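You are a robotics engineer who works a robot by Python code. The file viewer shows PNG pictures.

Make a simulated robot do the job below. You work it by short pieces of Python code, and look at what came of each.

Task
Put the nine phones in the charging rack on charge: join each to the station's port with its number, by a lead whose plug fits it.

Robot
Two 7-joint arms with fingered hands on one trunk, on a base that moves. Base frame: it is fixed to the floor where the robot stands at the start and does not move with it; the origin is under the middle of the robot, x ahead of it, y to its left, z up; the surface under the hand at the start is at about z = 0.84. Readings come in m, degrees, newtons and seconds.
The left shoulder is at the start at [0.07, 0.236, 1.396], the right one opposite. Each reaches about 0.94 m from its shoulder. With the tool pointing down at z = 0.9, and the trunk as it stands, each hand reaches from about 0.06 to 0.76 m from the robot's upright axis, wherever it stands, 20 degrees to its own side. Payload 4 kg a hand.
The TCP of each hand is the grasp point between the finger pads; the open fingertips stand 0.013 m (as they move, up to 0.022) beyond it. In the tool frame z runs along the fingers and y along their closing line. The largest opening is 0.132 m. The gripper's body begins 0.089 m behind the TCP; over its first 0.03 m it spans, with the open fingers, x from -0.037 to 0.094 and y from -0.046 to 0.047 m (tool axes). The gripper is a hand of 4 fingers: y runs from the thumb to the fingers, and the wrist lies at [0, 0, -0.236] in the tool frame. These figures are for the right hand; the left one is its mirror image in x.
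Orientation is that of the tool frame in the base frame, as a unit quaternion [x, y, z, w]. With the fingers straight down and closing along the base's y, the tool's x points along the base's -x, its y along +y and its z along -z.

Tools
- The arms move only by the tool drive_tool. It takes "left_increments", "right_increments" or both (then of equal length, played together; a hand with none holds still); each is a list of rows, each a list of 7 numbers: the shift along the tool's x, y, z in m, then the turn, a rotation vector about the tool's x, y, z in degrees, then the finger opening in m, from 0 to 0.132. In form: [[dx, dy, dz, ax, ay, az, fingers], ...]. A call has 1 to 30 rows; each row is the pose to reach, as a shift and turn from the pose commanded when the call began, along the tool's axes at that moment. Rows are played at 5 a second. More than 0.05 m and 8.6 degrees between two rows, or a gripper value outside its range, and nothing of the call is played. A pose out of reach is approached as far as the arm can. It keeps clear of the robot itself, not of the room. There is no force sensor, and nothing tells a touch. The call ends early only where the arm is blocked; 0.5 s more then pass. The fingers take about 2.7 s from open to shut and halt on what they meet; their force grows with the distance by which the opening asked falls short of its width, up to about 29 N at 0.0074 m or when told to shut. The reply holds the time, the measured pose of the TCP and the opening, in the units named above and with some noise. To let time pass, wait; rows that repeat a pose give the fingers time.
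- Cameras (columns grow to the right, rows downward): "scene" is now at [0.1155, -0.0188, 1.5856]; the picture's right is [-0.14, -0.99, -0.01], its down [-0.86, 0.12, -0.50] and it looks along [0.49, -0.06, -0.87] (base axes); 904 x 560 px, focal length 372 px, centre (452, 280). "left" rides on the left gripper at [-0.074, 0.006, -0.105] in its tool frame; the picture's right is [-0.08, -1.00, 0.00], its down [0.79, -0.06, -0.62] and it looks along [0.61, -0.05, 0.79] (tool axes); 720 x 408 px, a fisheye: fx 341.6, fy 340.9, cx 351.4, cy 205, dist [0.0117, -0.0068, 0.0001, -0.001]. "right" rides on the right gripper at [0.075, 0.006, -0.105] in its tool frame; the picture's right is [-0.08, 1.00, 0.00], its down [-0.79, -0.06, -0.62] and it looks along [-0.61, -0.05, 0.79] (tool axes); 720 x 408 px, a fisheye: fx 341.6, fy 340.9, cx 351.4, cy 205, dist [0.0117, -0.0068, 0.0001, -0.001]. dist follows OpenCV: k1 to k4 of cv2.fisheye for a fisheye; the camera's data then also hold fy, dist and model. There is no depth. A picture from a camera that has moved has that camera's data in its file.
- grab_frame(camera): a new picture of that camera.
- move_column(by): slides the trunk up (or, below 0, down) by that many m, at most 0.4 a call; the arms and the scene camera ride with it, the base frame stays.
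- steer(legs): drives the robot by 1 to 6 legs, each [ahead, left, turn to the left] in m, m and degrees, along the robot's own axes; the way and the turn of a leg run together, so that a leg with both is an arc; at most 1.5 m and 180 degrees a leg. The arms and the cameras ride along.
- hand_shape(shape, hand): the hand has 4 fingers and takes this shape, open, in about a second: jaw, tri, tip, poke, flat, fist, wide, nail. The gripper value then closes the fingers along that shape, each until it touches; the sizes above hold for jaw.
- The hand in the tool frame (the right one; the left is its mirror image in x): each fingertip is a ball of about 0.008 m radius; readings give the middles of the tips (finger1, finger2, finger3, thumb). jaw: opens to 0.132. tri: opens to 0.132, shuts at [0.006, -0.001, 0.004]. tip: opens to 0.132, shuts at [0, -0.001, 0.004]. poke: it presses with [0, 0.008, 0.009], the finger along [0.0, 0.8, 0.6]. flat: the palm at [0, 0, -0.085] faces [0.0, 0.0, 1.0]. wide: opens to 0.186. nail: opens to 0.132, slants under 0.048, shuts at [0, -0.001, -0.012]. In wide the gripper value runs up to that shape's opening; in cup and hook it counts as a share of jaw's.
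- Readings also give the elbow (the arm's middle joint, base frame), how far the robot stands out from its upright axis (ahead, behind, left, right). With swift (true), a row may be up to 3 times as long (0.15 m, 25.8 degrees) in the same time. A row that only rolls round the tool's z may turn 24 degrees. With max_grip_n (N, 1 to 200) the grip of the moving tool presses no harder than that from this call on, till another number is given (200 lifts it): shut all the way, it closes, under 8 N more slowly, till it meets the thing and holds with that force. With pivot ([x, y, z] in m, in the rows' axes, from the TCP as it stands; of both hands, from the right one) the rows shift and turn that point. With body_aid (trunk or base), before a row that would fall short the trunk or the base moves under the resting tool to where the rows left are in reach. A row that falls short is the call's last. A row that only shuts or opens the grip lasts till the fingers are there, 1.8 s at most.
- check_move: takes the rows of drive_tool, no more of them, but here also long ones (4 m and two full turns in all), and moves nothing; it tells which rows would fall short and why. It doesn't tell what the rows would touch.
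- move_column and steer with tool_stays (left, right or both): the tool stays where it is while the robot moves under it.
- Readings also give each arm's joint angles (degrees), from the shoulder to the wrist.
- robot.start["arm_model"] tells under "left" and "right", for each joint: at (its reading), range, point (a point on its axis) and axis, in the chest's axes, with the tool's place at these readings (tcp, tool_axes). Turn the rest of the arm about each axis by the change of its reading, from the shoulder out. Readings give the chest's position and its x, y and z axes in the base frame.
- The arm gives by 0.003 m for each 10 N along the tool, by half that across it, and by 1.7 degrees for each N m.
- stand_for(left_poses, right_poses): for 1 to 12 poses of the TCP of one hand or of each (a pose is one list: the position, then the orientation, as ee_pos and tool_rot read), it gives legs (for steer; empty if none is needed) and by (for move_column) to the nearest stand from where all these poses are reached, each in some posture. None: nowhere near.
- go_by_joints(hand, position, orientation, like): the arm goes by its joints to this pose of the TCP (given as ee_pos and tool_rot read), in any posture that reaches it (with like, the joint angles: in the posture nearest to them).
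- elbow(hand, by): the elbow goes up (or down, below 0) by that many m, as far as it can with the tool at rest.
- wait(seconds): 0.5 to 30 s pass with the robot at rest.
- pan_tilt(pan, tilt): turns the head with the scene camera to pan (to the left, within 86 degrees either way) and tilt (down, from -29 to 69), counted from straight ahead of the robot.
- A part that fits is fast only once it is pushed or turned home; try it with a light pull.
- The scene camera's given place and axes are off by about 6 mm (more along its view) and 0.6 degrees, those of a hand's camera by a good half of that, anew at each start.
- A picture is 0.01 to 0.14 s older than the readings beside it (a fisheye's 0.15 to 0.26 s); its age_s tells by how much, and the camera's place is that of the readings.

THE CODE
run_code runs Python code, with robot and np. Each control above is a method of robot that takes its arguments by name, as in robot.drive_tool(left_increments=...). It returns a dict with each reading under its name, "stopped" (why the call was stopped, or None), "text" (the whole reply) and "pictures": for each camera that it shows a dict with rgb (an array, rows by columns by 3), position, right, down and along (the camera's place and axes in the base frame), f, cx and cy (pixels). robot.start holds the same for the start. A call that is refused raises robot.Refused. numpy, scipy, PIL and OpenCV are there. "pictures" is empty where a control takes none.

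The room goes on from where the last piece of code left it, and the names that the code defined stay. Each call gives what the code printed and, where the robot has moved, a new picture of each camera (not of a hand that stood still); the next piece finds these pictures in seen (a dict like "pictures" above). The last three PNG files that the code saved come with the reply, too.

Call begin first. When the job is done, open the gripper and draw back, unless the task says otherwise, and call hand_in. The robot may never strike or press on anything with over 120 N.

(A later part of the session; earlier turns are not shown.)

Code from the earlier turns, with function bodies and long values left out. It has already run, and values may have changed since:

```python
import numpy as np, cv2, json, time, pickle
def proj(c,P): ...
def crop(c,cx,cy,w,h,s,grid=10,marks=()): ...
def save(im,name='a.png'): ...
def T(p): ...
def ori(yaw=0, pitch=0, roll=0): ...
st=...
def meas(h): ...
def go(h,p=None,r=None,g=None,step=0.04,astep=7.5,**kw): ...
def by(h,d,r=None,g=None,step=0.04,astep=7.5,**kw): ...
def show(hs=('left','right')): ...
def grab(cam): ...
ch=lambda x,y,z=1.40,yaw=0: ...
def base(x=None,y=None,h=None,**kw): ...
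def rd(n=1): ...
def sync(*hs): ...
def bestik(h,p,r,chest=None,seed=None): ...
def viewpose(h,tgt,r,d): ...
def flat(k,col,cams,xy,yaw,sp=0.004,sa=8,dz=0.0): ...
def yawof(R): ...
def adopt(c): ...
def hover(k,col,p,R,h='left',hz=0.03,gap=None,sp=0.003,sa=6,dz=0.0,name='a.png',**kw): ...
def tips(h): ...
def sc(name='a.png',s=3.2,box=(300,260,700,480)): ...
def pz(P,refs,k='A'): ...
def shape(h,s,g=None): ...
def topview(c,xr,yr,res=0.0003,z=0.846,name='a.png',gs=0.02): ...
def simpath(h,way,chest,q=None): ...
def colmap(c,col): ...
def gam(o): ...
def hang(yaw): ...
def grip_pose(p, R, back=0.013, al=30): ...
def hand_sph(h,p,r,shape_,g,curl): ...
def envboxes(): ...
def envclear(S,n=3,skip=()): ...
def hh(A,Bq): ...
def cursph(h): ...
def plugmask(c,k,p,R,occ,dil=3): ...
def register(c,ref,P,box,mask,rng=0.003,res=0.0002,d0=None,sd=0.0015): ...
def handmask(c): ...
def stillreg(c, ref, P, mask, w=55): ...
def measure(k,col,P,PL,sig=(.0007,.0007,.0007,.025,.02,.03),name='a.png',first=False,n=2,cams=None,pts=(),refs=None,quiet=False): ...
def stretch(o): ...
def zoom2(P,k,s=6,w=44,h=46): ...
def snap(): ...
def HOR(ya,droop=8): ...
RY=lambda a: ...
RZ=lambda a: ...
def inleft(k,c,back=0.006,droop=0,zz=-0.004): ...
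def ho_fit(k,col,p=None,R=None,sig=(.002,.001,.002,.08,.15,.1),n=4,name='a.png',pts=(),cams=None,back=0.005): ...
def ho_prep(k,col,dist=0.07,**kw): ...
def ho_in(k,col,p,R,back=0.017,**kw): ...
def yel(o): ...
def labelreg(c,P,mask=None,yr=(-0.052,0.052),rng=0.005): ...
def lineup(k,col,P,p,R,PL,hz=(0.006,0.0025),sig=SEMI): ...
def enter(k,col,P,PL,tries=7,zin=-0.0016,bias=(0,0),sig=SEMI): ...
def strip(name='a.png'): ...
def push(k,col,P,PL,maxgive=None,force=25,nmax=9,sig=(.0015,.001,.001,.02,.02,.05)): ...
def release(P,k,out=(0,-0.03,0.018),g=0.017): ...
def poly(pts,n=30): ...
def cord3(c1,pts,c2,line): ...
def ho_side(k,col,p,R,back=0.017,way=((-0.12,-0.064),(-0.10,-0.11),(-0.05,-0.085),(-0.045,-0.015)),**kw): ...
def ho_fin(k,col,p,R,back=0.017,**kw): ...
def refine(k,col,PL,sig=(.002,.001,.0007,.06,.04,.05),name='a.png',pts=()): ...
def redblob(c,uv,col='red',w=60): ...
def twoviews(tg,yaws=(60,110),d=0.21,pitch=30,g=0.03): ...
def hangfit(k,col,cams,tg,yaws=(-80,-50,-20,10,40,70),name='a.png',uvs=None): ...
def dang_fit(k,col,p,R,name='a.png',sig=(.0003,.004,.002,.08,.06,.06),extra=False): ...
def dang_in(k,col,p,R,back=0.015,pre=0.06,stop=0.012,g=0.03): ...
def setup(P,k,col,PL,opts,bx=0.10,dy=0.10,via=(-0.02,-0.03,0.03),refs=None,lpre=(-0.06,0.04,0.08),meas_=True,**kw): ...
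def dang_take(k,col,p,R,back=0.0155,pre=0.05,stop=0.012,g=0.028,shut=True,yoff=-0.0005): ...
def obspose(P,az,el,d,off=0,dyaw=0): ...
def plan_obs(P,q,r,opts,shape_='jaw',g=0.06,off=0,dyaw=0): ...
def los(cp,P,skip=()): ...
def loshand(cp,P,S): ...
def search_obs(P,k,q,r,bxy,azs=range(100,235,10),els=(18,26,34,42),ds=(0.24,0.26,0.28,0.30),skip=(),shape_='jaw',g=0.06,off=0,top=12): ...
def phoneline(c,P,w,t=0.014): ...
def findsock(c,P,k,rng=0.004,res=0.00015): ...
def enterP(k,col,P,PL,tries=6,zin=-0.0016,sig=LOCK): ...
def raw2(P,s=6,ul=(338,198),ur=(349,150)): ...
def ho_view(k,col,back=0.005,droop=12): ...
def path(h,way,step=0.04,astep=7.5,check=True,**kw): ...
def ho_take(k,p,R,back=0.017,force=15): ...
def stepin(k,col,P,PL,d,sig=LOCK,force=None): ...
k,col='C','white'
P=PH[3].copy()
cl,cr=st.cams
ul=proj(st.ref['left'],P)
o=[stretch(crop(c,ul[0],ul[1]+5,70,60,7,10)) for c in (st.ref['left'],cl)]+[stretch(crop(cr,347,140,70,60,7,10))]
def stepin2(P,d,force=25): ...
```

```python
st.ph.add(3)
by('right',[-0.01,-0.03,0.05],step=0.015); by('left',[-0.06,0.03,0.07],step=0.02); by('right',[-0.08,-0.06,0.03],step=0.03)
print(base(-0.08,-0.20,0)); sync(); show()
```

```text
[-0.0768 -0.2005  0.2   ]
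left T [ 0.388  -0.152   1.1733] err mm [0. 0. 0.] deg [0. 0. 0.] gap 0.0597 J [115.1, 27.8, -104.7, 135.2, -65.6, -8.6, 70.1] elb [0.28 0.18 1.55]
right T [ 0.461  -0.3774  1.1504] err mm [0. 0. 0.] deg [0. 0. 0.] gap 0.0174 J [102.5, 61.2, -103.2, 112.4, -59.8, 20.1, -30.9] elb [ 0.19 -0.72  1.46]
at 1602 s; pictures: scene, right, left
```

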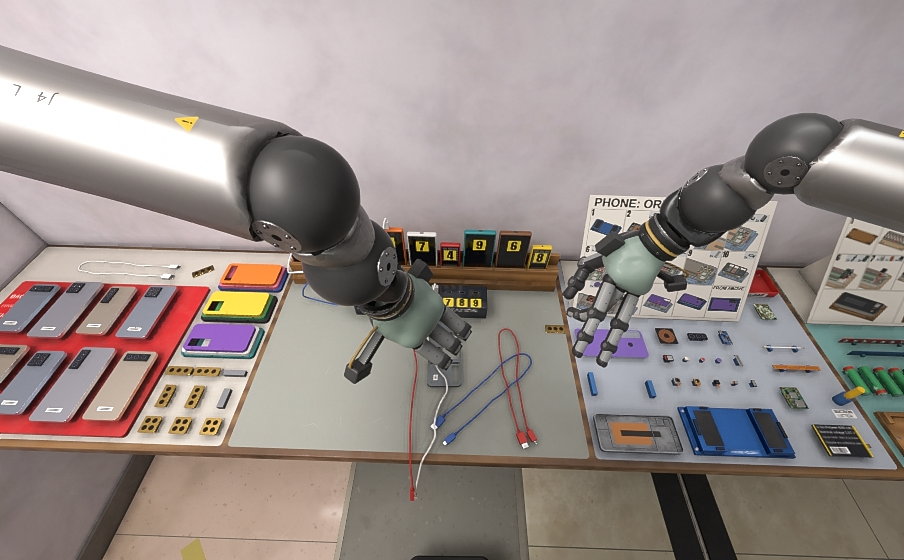

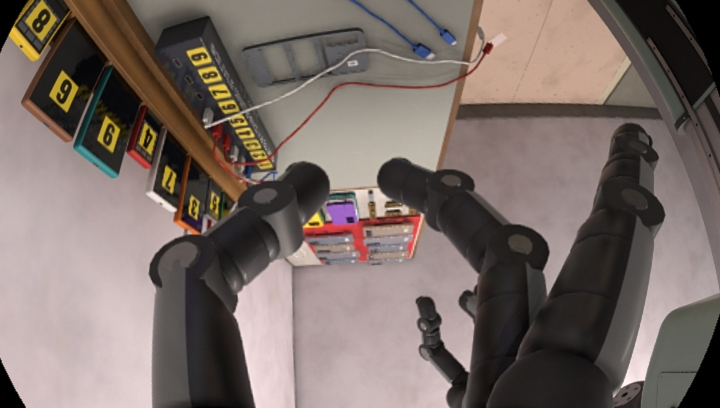

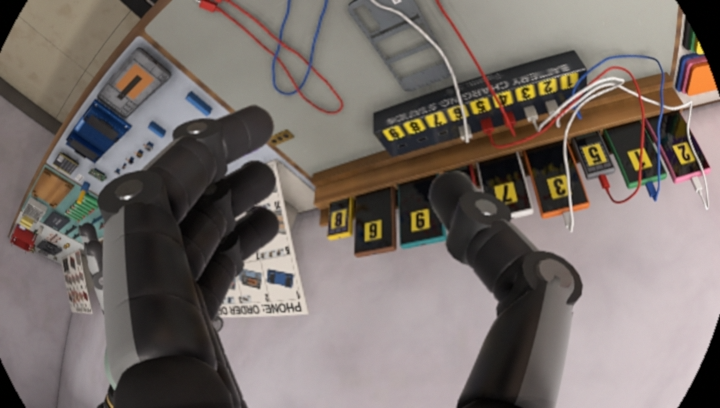

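```python
go('right',[0.33,-0.52,1.16],ori(70,30),0.03,step=0.03)
go('left',[0.40,-0.20,1.06],ori(135,-10),step=0.03); shape('left','nail',0.03)
r=ori(135,-25); go('left',viewpose('left',[0.47,-0.28,0.845],r,0.24),r,step=0.03)
c1=look('left',2); topview(c1,(0.32,0.66),(-0.42,-0.10),res=0.0004,name='a.png')
go('left',[0.355,-0.20,0.93],ori(135,0,3),step=0.02)
c=look('left',2); topview(c,(0.30,0.44),(-0.26,-0.08),res=0.00025,name='b.png')
```

```text
at 1615 s; pictures: scene, right, left, a.png, b.png
```

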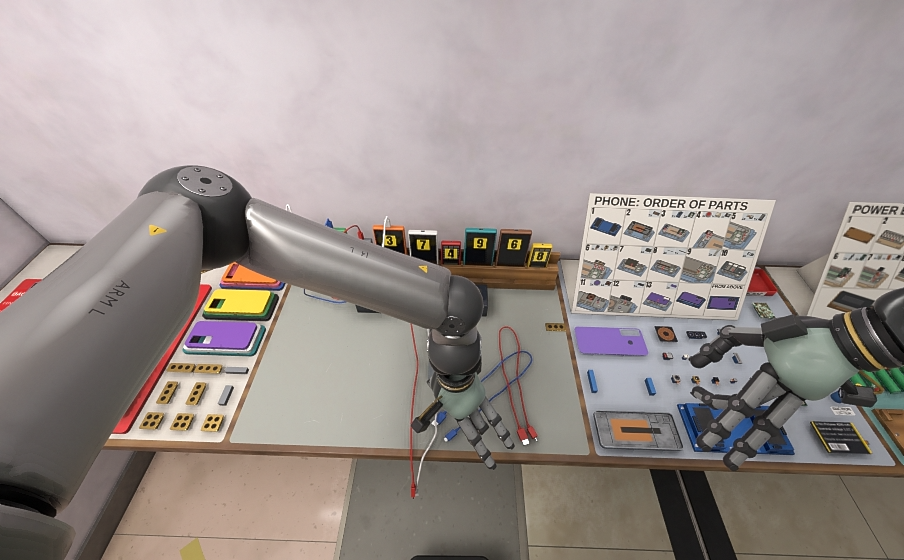

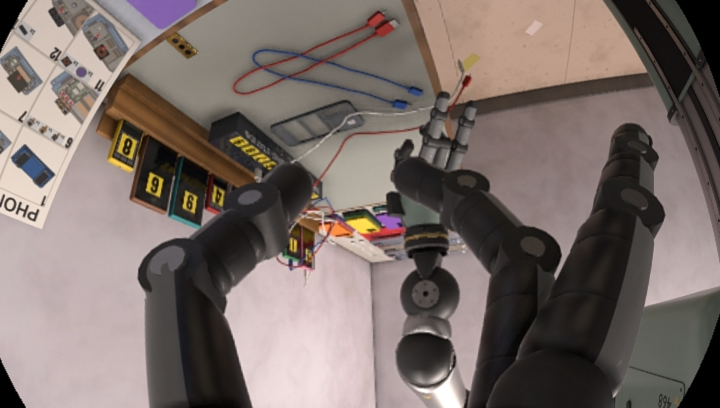

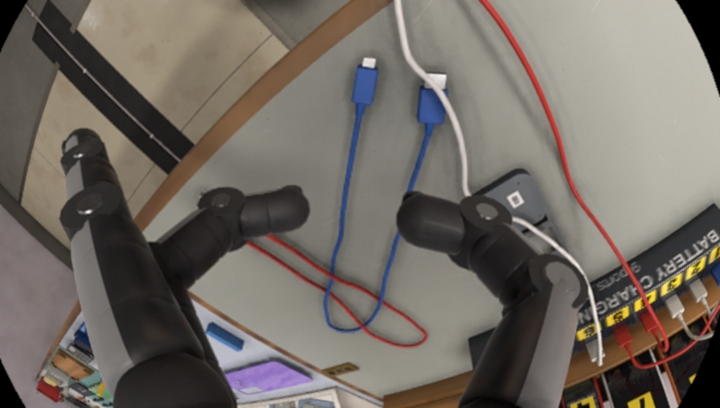

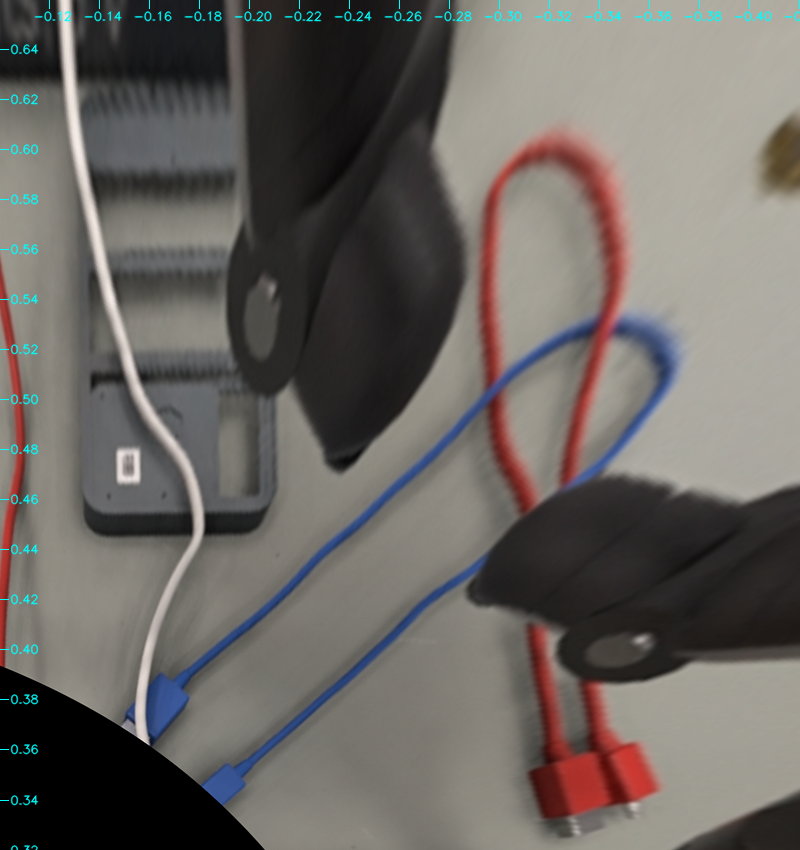

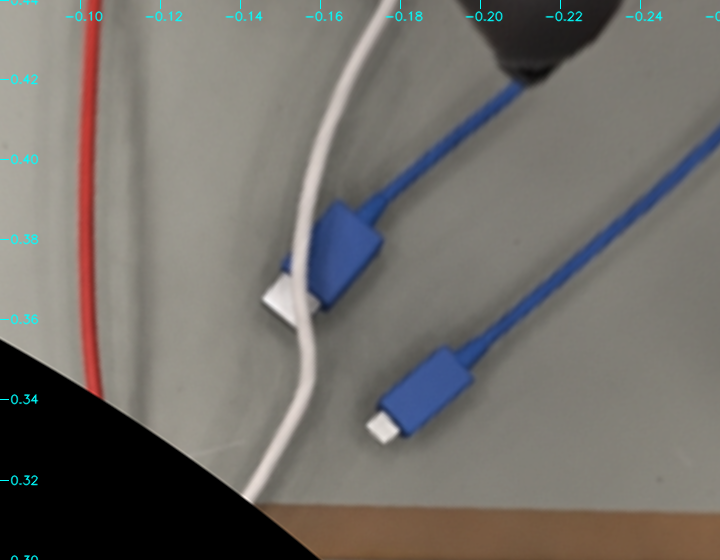

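```python
save(crop(c,370,300,150,110,7,10),'a.png')
r=ori(20,0); sync('left'); go('left',[0.40,-0.27,0.95],ori(30,0),step=0.025)
c2=look('left',2); topview(c2,(0.40,0.62),(-0.42,-0.22),res=0.00025,name='b.png')
```

```text
at 1619 s; pictures: scene, left, a.png, b.png
```

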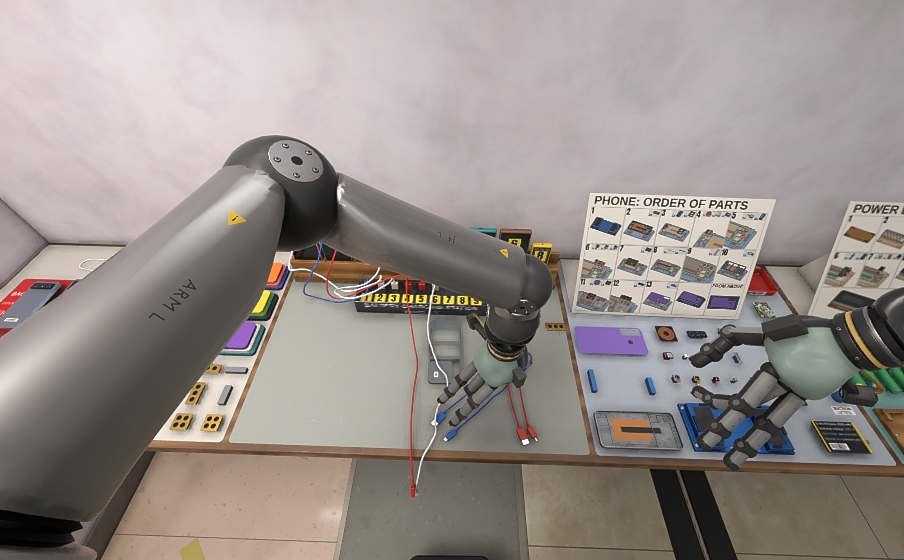

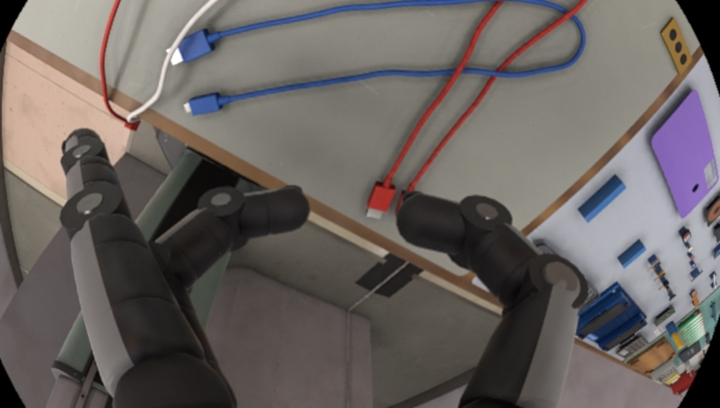

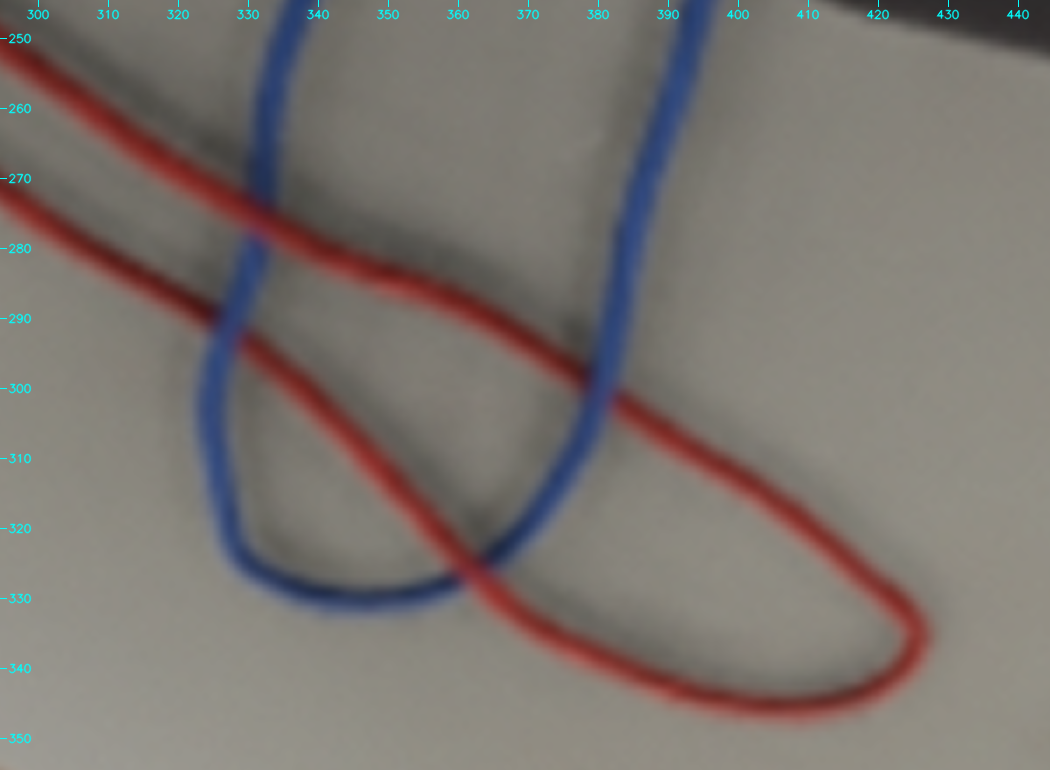

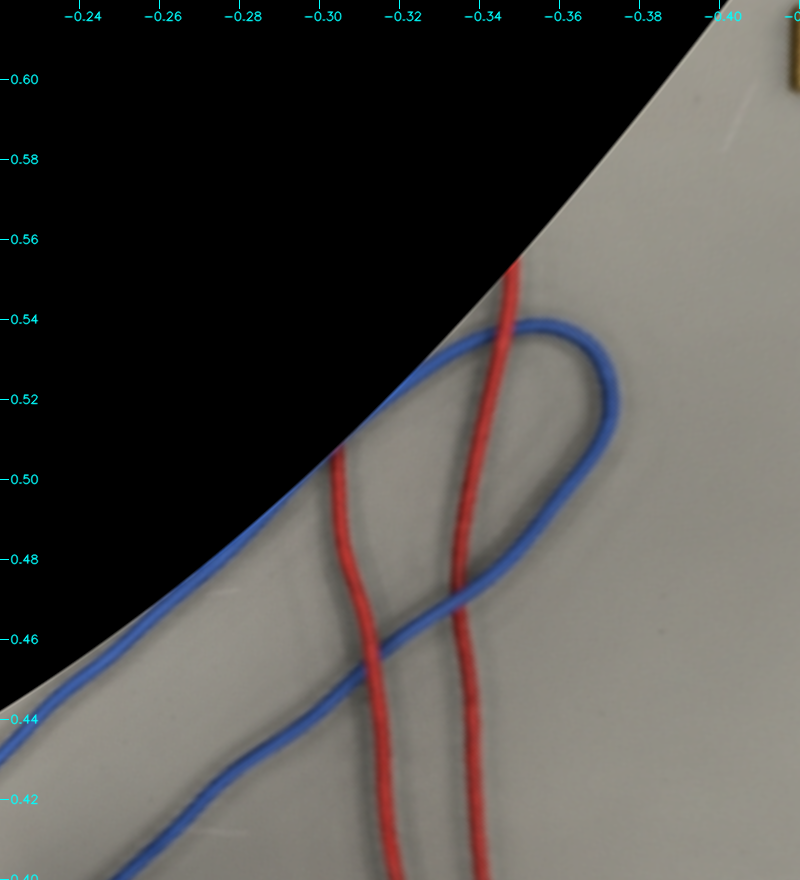

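```python
chs=ch(-0.03,-0.25,1.38)
for yw in (-120,-90,-60,-30,0):
    r=ori(yw,0,3); print(yw,bestik('right',[0.60,-0.33,0.84],r,chs),envclear(hand_sph('right',[0.605,-0.33,0.84],r,'nail',0.016,None),3,skip=('table',)))
print(bestik('left',[0.338,-0.182,0.84],ori(135,0,3),chs)); print(st.r['chest position'])
```

```text
-120 (array([ 68.,   4., -90.,  38., -70., -15., 152.]), 0.0, 14) [(22, 'rack'), (40, 'ph6'), (45, 'ph8')]
-90 (array([  75.,    5., -110.,   45.,  -62.,    1.,  134.]), 0.0, 22) [(20, 'rack'), (21, 'station'), (38, 'ph6')]
-60 (array([  76.,    5., -114.,   47.,  -59.,    5.,  107.]), 0.0, 25) [(-27, 'station'), (22, 'rack'), (41, 'ph6')]
-30 (array([  76.,    5., -116.,   46.,  -58.,    9.,   77.]), 0.0, 26) [(-32, 'station'), (50, 'rack'), (71, 'ph9')]
0 (array([  77.,    3., -118.,   43.,  -58.,   13.,   46.]), 0.0, 26) [(3, 'station'), (76, 'rack'), (86, 'ph6')]
(array([  77.,   19., -119.,  105.,  -59.,  -18.,   39.]), 0.0, 25)
[-0.0942, -0.1642, 1.4186]
at 1619 s; pictures: none, as the robot has not moved
```

```python
go('left',[0.34,-0.16,0.99],ori(135,0,3),step=0.03)
go('right',[0.42,-0.42,1.12],ori(0,0),step=0.03); shape('right','nail',0.016)
print(base(0.0,-0.25,0,tool_stays='both')); sync()
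path('right',[([0.55,-0.35,1.05],ori(-90,0,3),None),([0.60,-0.335,0.93],ori(-90,0,3),None)],step=0.025)
cr=look('right',2); topview(cr,(0.52,0.68),(-0.42,-0.26),res=0.00025,z=0.8435); show()
```

```text
[-0.0051 -0.2503  0.8   ]
left T [ 0.3349 -0.1557  0.9905] err mm [-0.4  1.6  0. ] deg [0.  0.  0.4] gap 0.0305 J [86.7, 23.3, -110.4, 127.3, -72.6, -14.5, 56.6] elb [0.39 0.11 1.39]
right T [ 0.5998 -0.3342  0.9301] err mm [-0.2  0.8  0.1] deg [ 0.2 -0.2  0.3] gap 0.0158 J [85.3, 16.6, -115.6, 74.5, -60.4, -0.5, 150.7] elb [ 0.41 -0.54  1.38]
at 1639 s; pictures: scene, right, left, a.png
```

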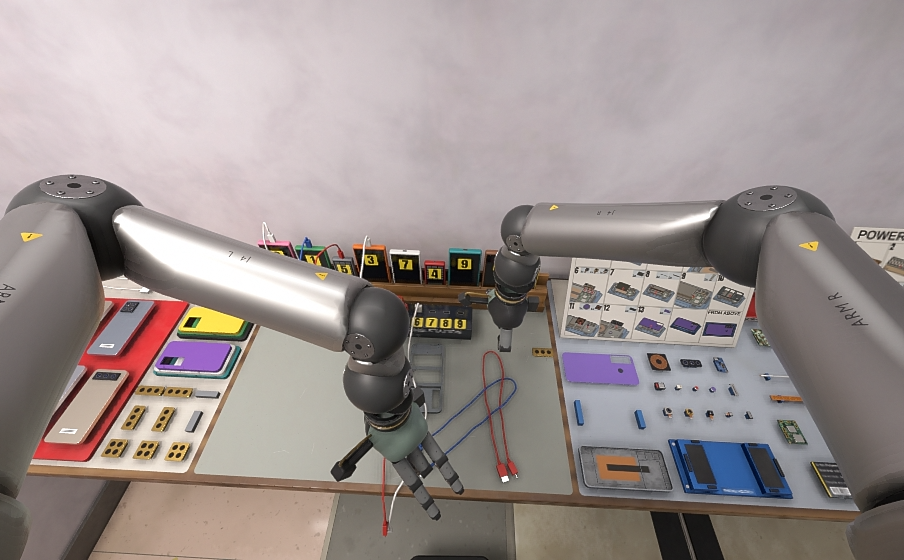

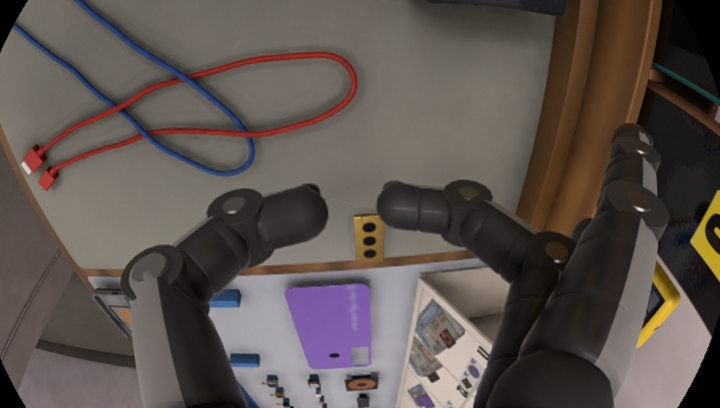

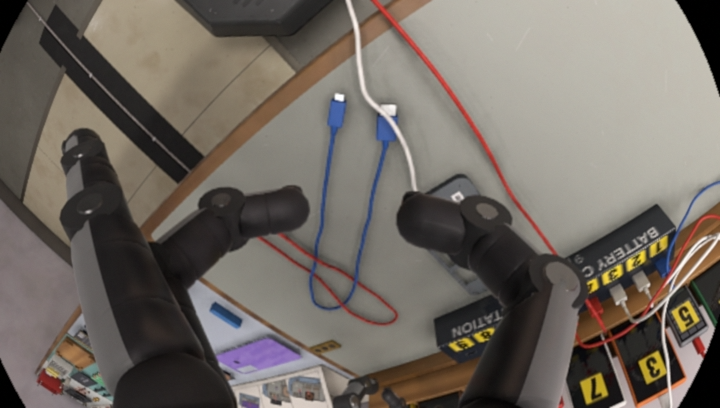

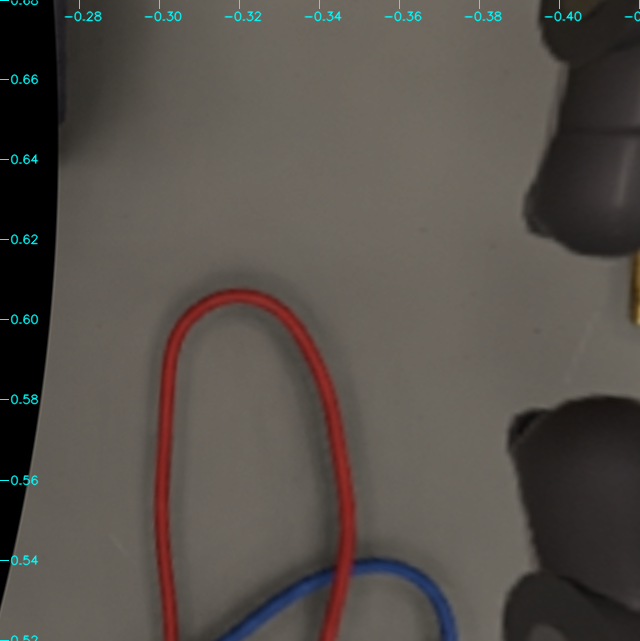

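```python
adopt(cr); r=ori(-90,0,3)
go('right',[0.605,-0.322,0.856],r,step=0.015); c1=look('right'); adopt(c1)
go('right',[0.605,-0.322,0.8385],r,step=0.005); c2=look('right'); go('right',g=0.0,max_grip_n=6); c3=look('right'); print(tips('right'))
by('right',[0,0,0.004]); c4=look('right')
save(np.hstack([crop(x,352,190,150,150,2.5,0) for x in (c1,c2,c3,c4)]),'b.png')
k,col='M','blue'
p,R,s=flat(k,col,[c],(0.342,-0.186),133); print(p,yawof(R),s)
p,R=hover(k,col,p,R,roll=3,back=0.004,gap=0.020)
```

```text
(0.0001, [[24, 93, -3], [0, 7, -9], [-23, 92, -2], [0, -10, -11]])
[ 0.3353 -0.1782  0.8455] 130.378058720283 1.5537370703345743
plug [ 0.3355 -0.1781  0.8455] 130.5 score 1.37 moved [ 0.1  0.1 -0. ]
at 1648 s; pictures: scene, right, left, b.png, a.png
```

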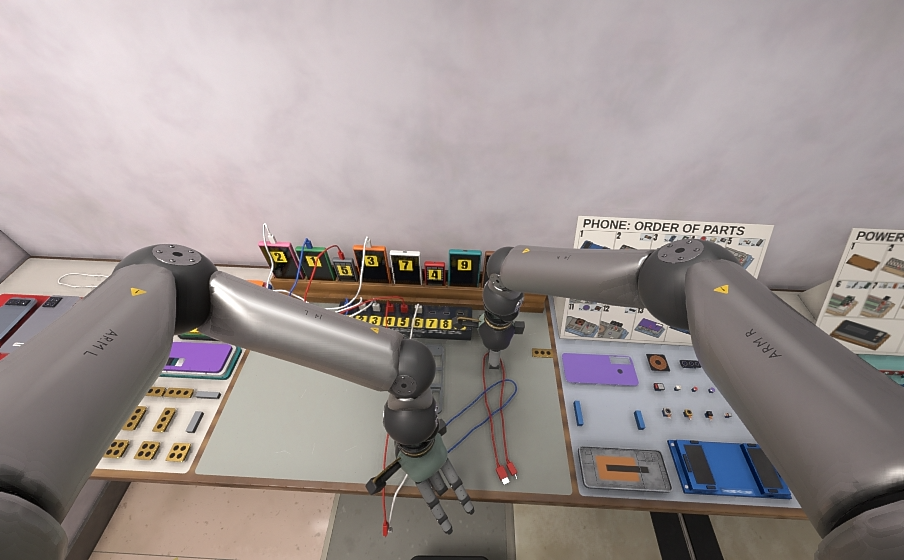

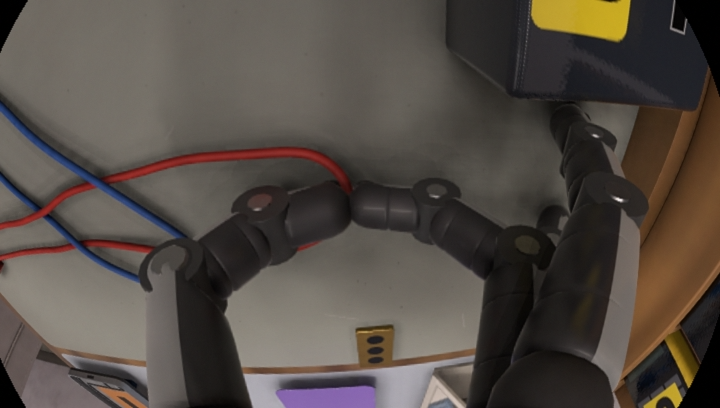

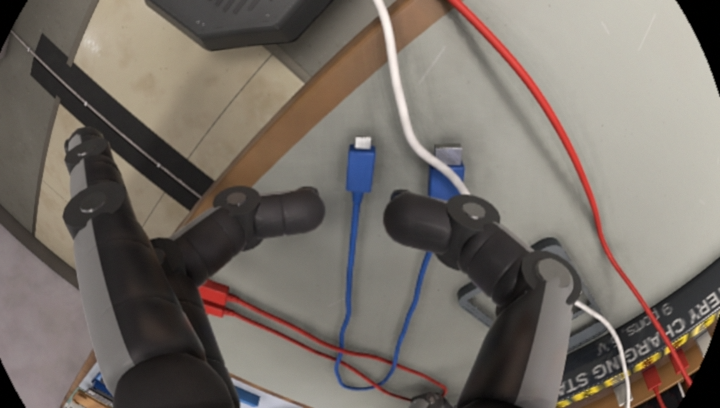

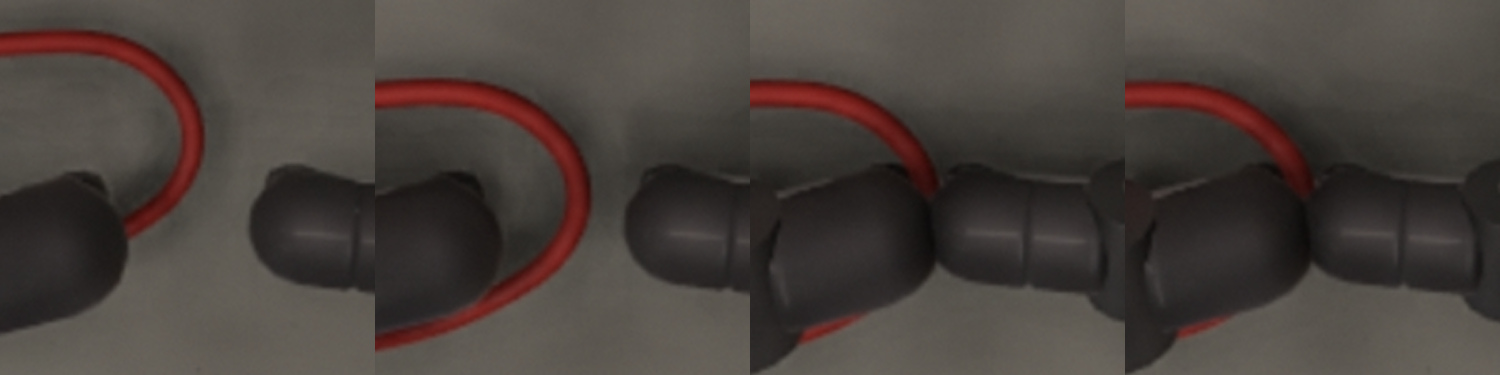

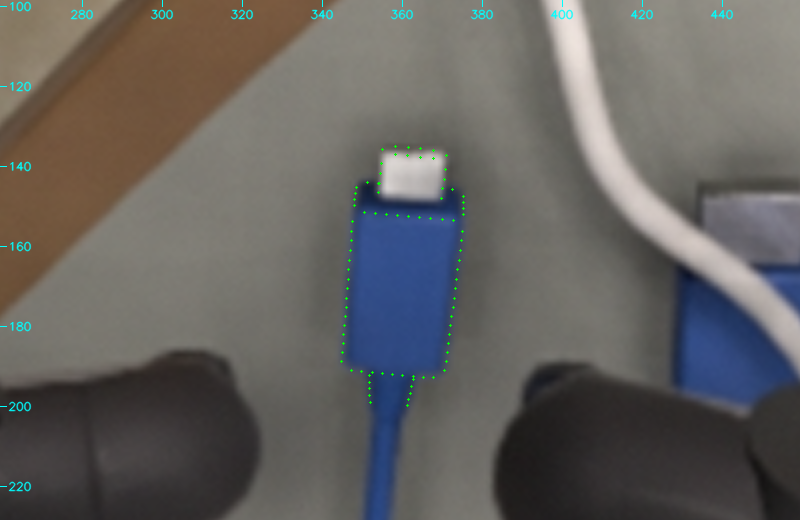

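```python
adopt(st.c); r=ori(131,0,3); w=p+R.apply([-0.066,0,0]); print(w)
go('left',[w[0],w[1],0.872],r,0.016,step=0.02); c1=look('left'); adopt(c1)
topview(c1,(0.33,0.43),(-0.28,-0.16),res=0.0002,z=0.8435)
```

```text
[ 0.3783 -0.2283  0.8455]
at 1650 s; pictures: scene, left, a.png
```

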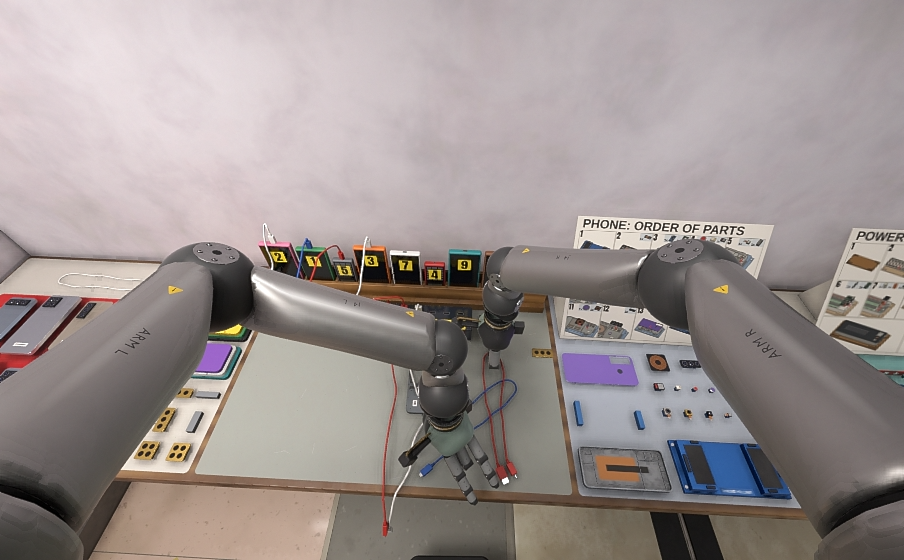

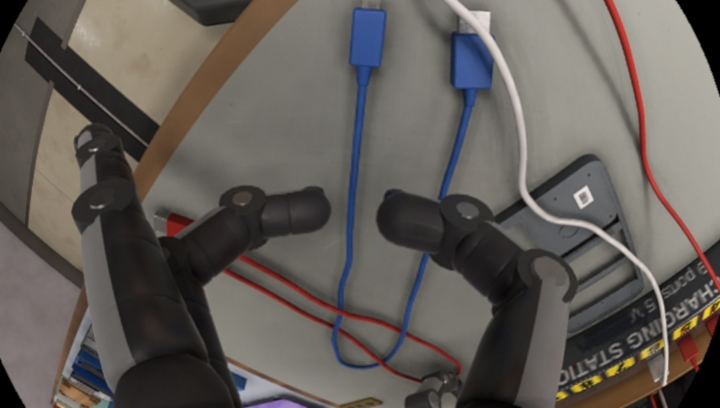

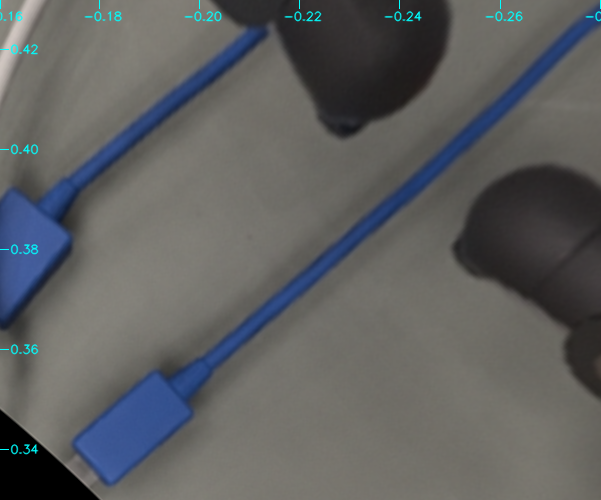

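```python
go('left',[0.378,-0.2275,0.8385],r,step=0.006); go('left',g=0.0,max_grip_n=8); rd(); print(tips('left'))
by('left',[0,0,0.03],step=0.008); c1=look('left')
go('left',[0.37,-0.235,0.96],ori(120,10,0),step=0.012); c2=look('left'); cr=grab('right')
go('left',[0.35,-0.24,1.04],ori(100,20,0),step=0.012); sc('b.png',s=2.6,box=(330,280,680,560)); cr2=grab('right'); print(tips('left'))
save(np.vstack([c1['rgb'][:300],cr['rgb'][:300],cr2['rgb'][:300]]),'a.png')
```

```text
(0.0003, [[-23, 97, -7], [0, 5, -9], [23, 97, -8], [0, -9, -12]])
(0.0003, [[-23, 78, 4], [0, 5, -9], [23, 78, 4], [0, -9, -11]])
at 1660 s; pictures: scene, left, b.png, a.png
```

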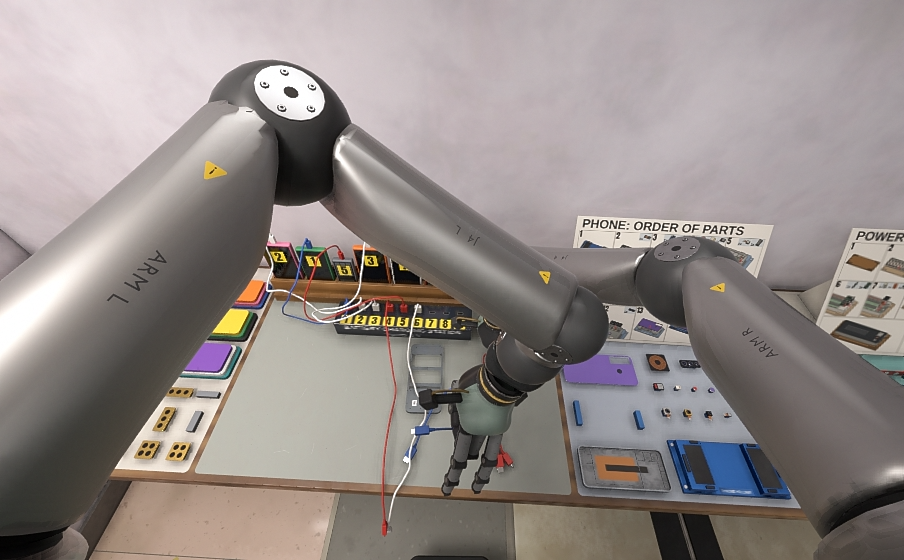

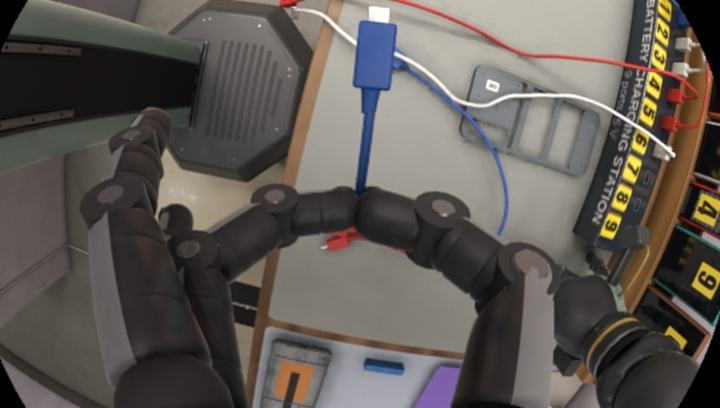

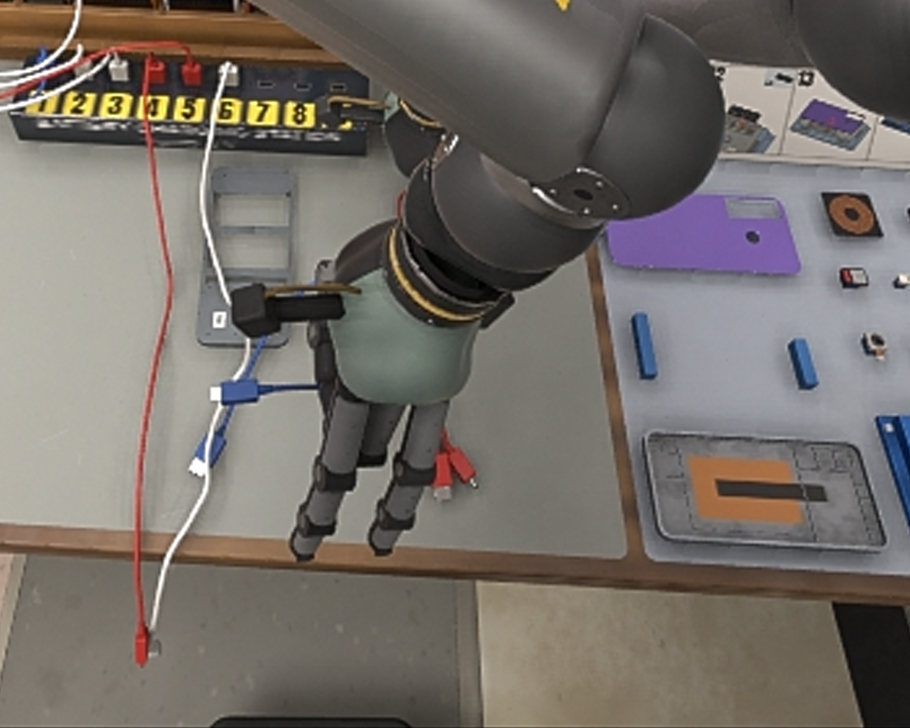

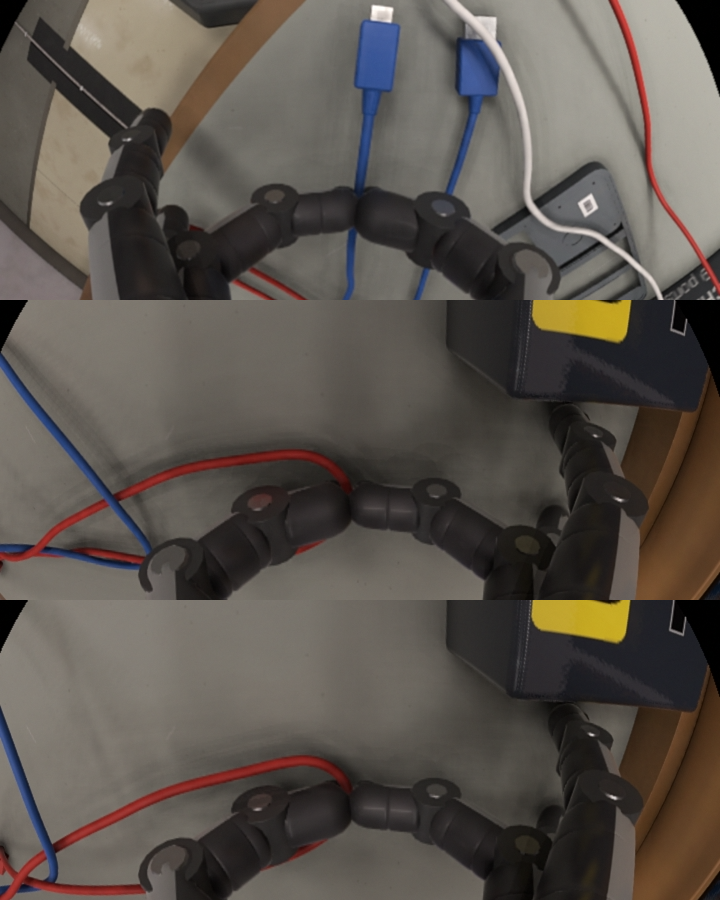

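```python
go('left',[0.35,-0.26,1.09],ori(30,20,0),step=0.012); sc('b.png',s=2.6,box=(330,280,680,560)); cr1=grab('right')
go('left',[0.36,-0.27,1.16],ori(0,35,0),step=0.012); sc('c.png',s=2.6,box=(330,280,680,560)); cr2=grab('right'); print(tips('left'))
save(np.vstack([cr1['rgb'],cr2['rgb']]),'a.png')
```

```text
Traceback (most recent call last):
  File "code227", line 2, in <module>
    go('left',[0.36,-0.27,1.16],ori(0,35,0),step=0.012); sc('c.png',s=2.6,box=(330,280,680,560)); cr2=grab('right'); print(tips('left'))
    ~~^^^^^^^^^^^^^^^^^^^^^^^^^^^^^^^^^^^^^^^^^^^^^^^^^
RuntimeError: left hand would fall short: row 1 (row 1: the arm would meet the robot's body; short by 0.029 m and 13.0 degrees; the last pose is in reach with the trunk moved by -0.4 m; with body_aid the robot looks for a place from which the rows are in reach)
left fingertips at the last pose, as now bent (base frame): [[0.309, -0.297, 1.169], [0.262, -0.358, 1.166], [0.273, -0.285, 1.143], [0.256, -0.371, 1.168]]
at 1663 s; pictures: scene, left, b.png
```

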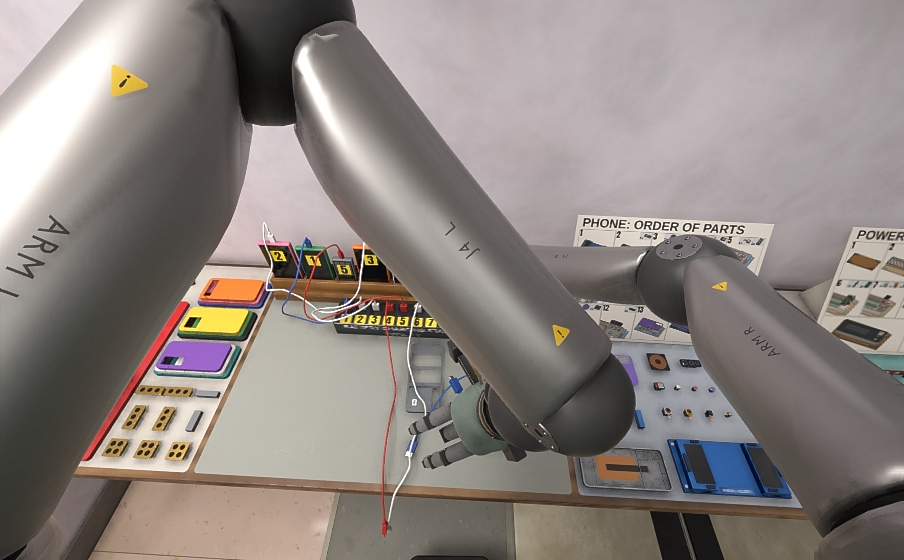

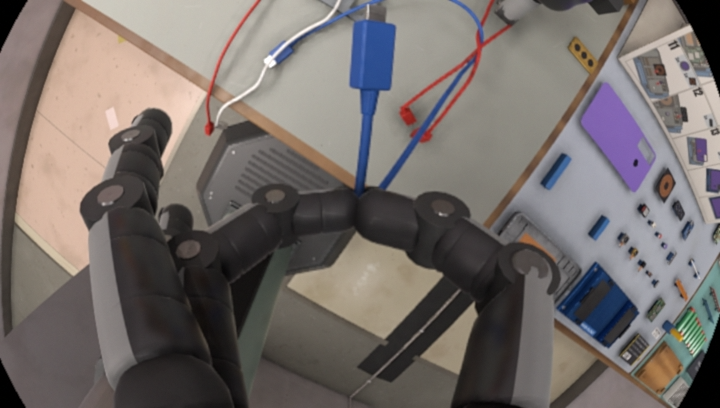

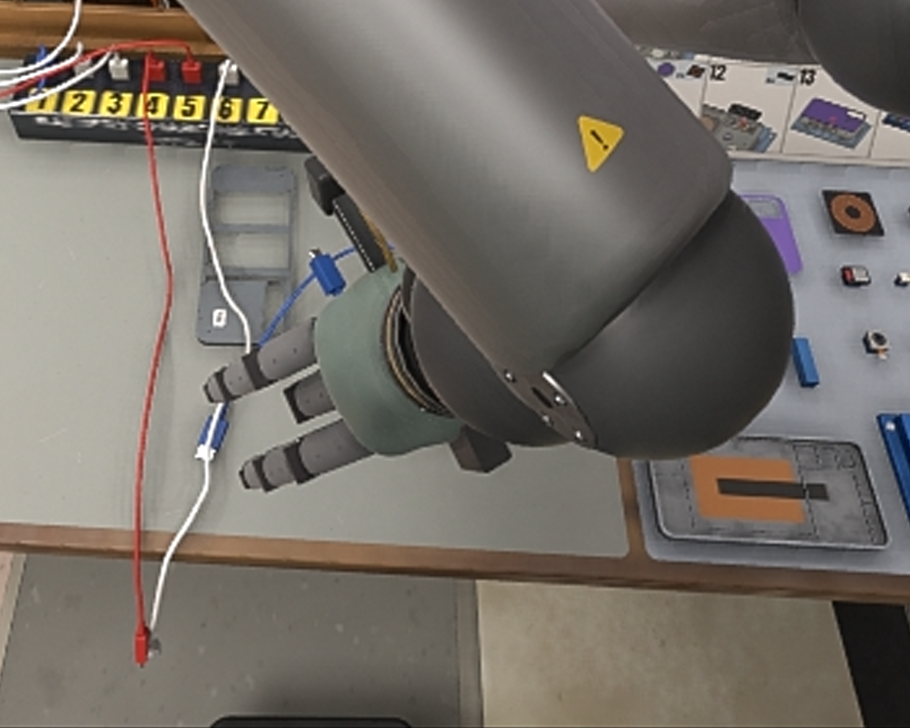

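```python
show()
go('left',[0.37,-0.26,1.15],ori(-35,15,0),step=0.012); c1=look('left'); sc('b.png',s=2.6,box=(330,280,680,560)); cr1=grab('right')
save(np.vstack([c1['rgb'],cr1['rgb']]),'a.png')
```

```text
left T [ 0.3508 -0.2607  1.0883] err mm [ 0.8 -0.7 -1.7] deg [0.2 0.3 0.1] gap 0.0003 J [119.9, -18.1, -113.6, 122.6, -67.9, 2.7, -15.8] elb [ 0.35 -0.14  1.57]
right T [ 0.606  -0.3209  0.8437] err mm [1.  1.1 1.2] deg [-0.1 -0.5 -0.2] gap 0.0001 J [76.0, 8.1, -120.3, 57.8, -52.7, 0.9, 146.6] elb [ 0.41 -0.5   1.32]
at 1667 s; pictures: scene, left, b.png, a.png
```

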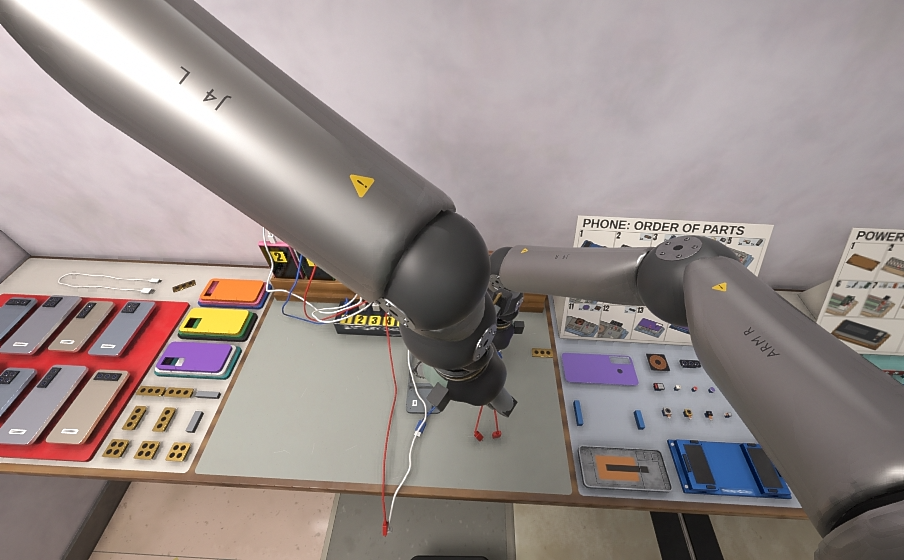

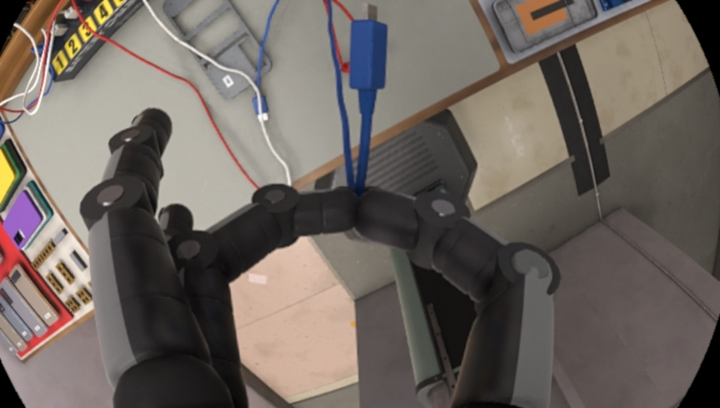

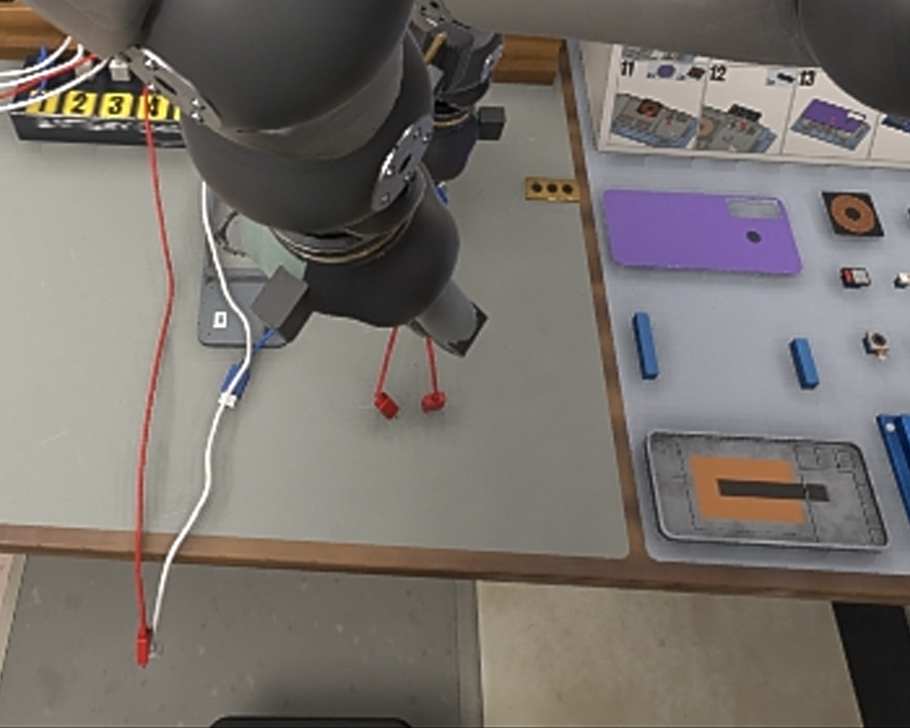

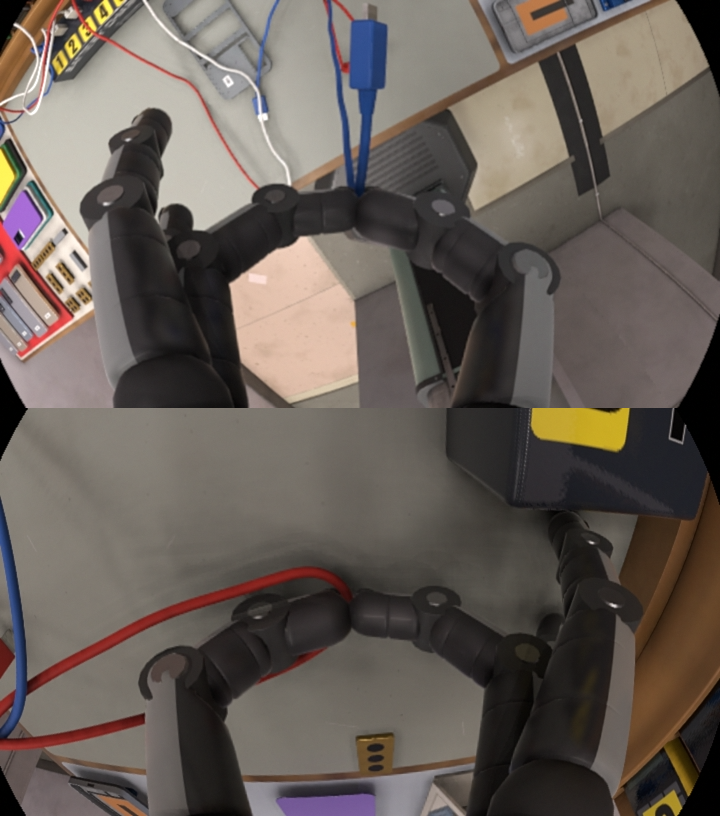

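```python
go('left',[0.36,-0.29,1.20],ori(-55,25,0),step=0.012); c1=look('left'); sc('c.png',s=2.6,box=(330,280,680,560))
go('left',[0.36,-0.30,1.25],ori(-65,35,0),step=0.012); c2=look('left'); sc('b.png',s=2.6,box=(330,280,680,560)); cr1=grab('right')
save(np.vstack([c1['rgb'][:260],c2['rgb'][:260],cr1['rgb']]),'a.png')
```

```text
at 1672 s; pictures: scene, left, c.png, b.png, a.png
```

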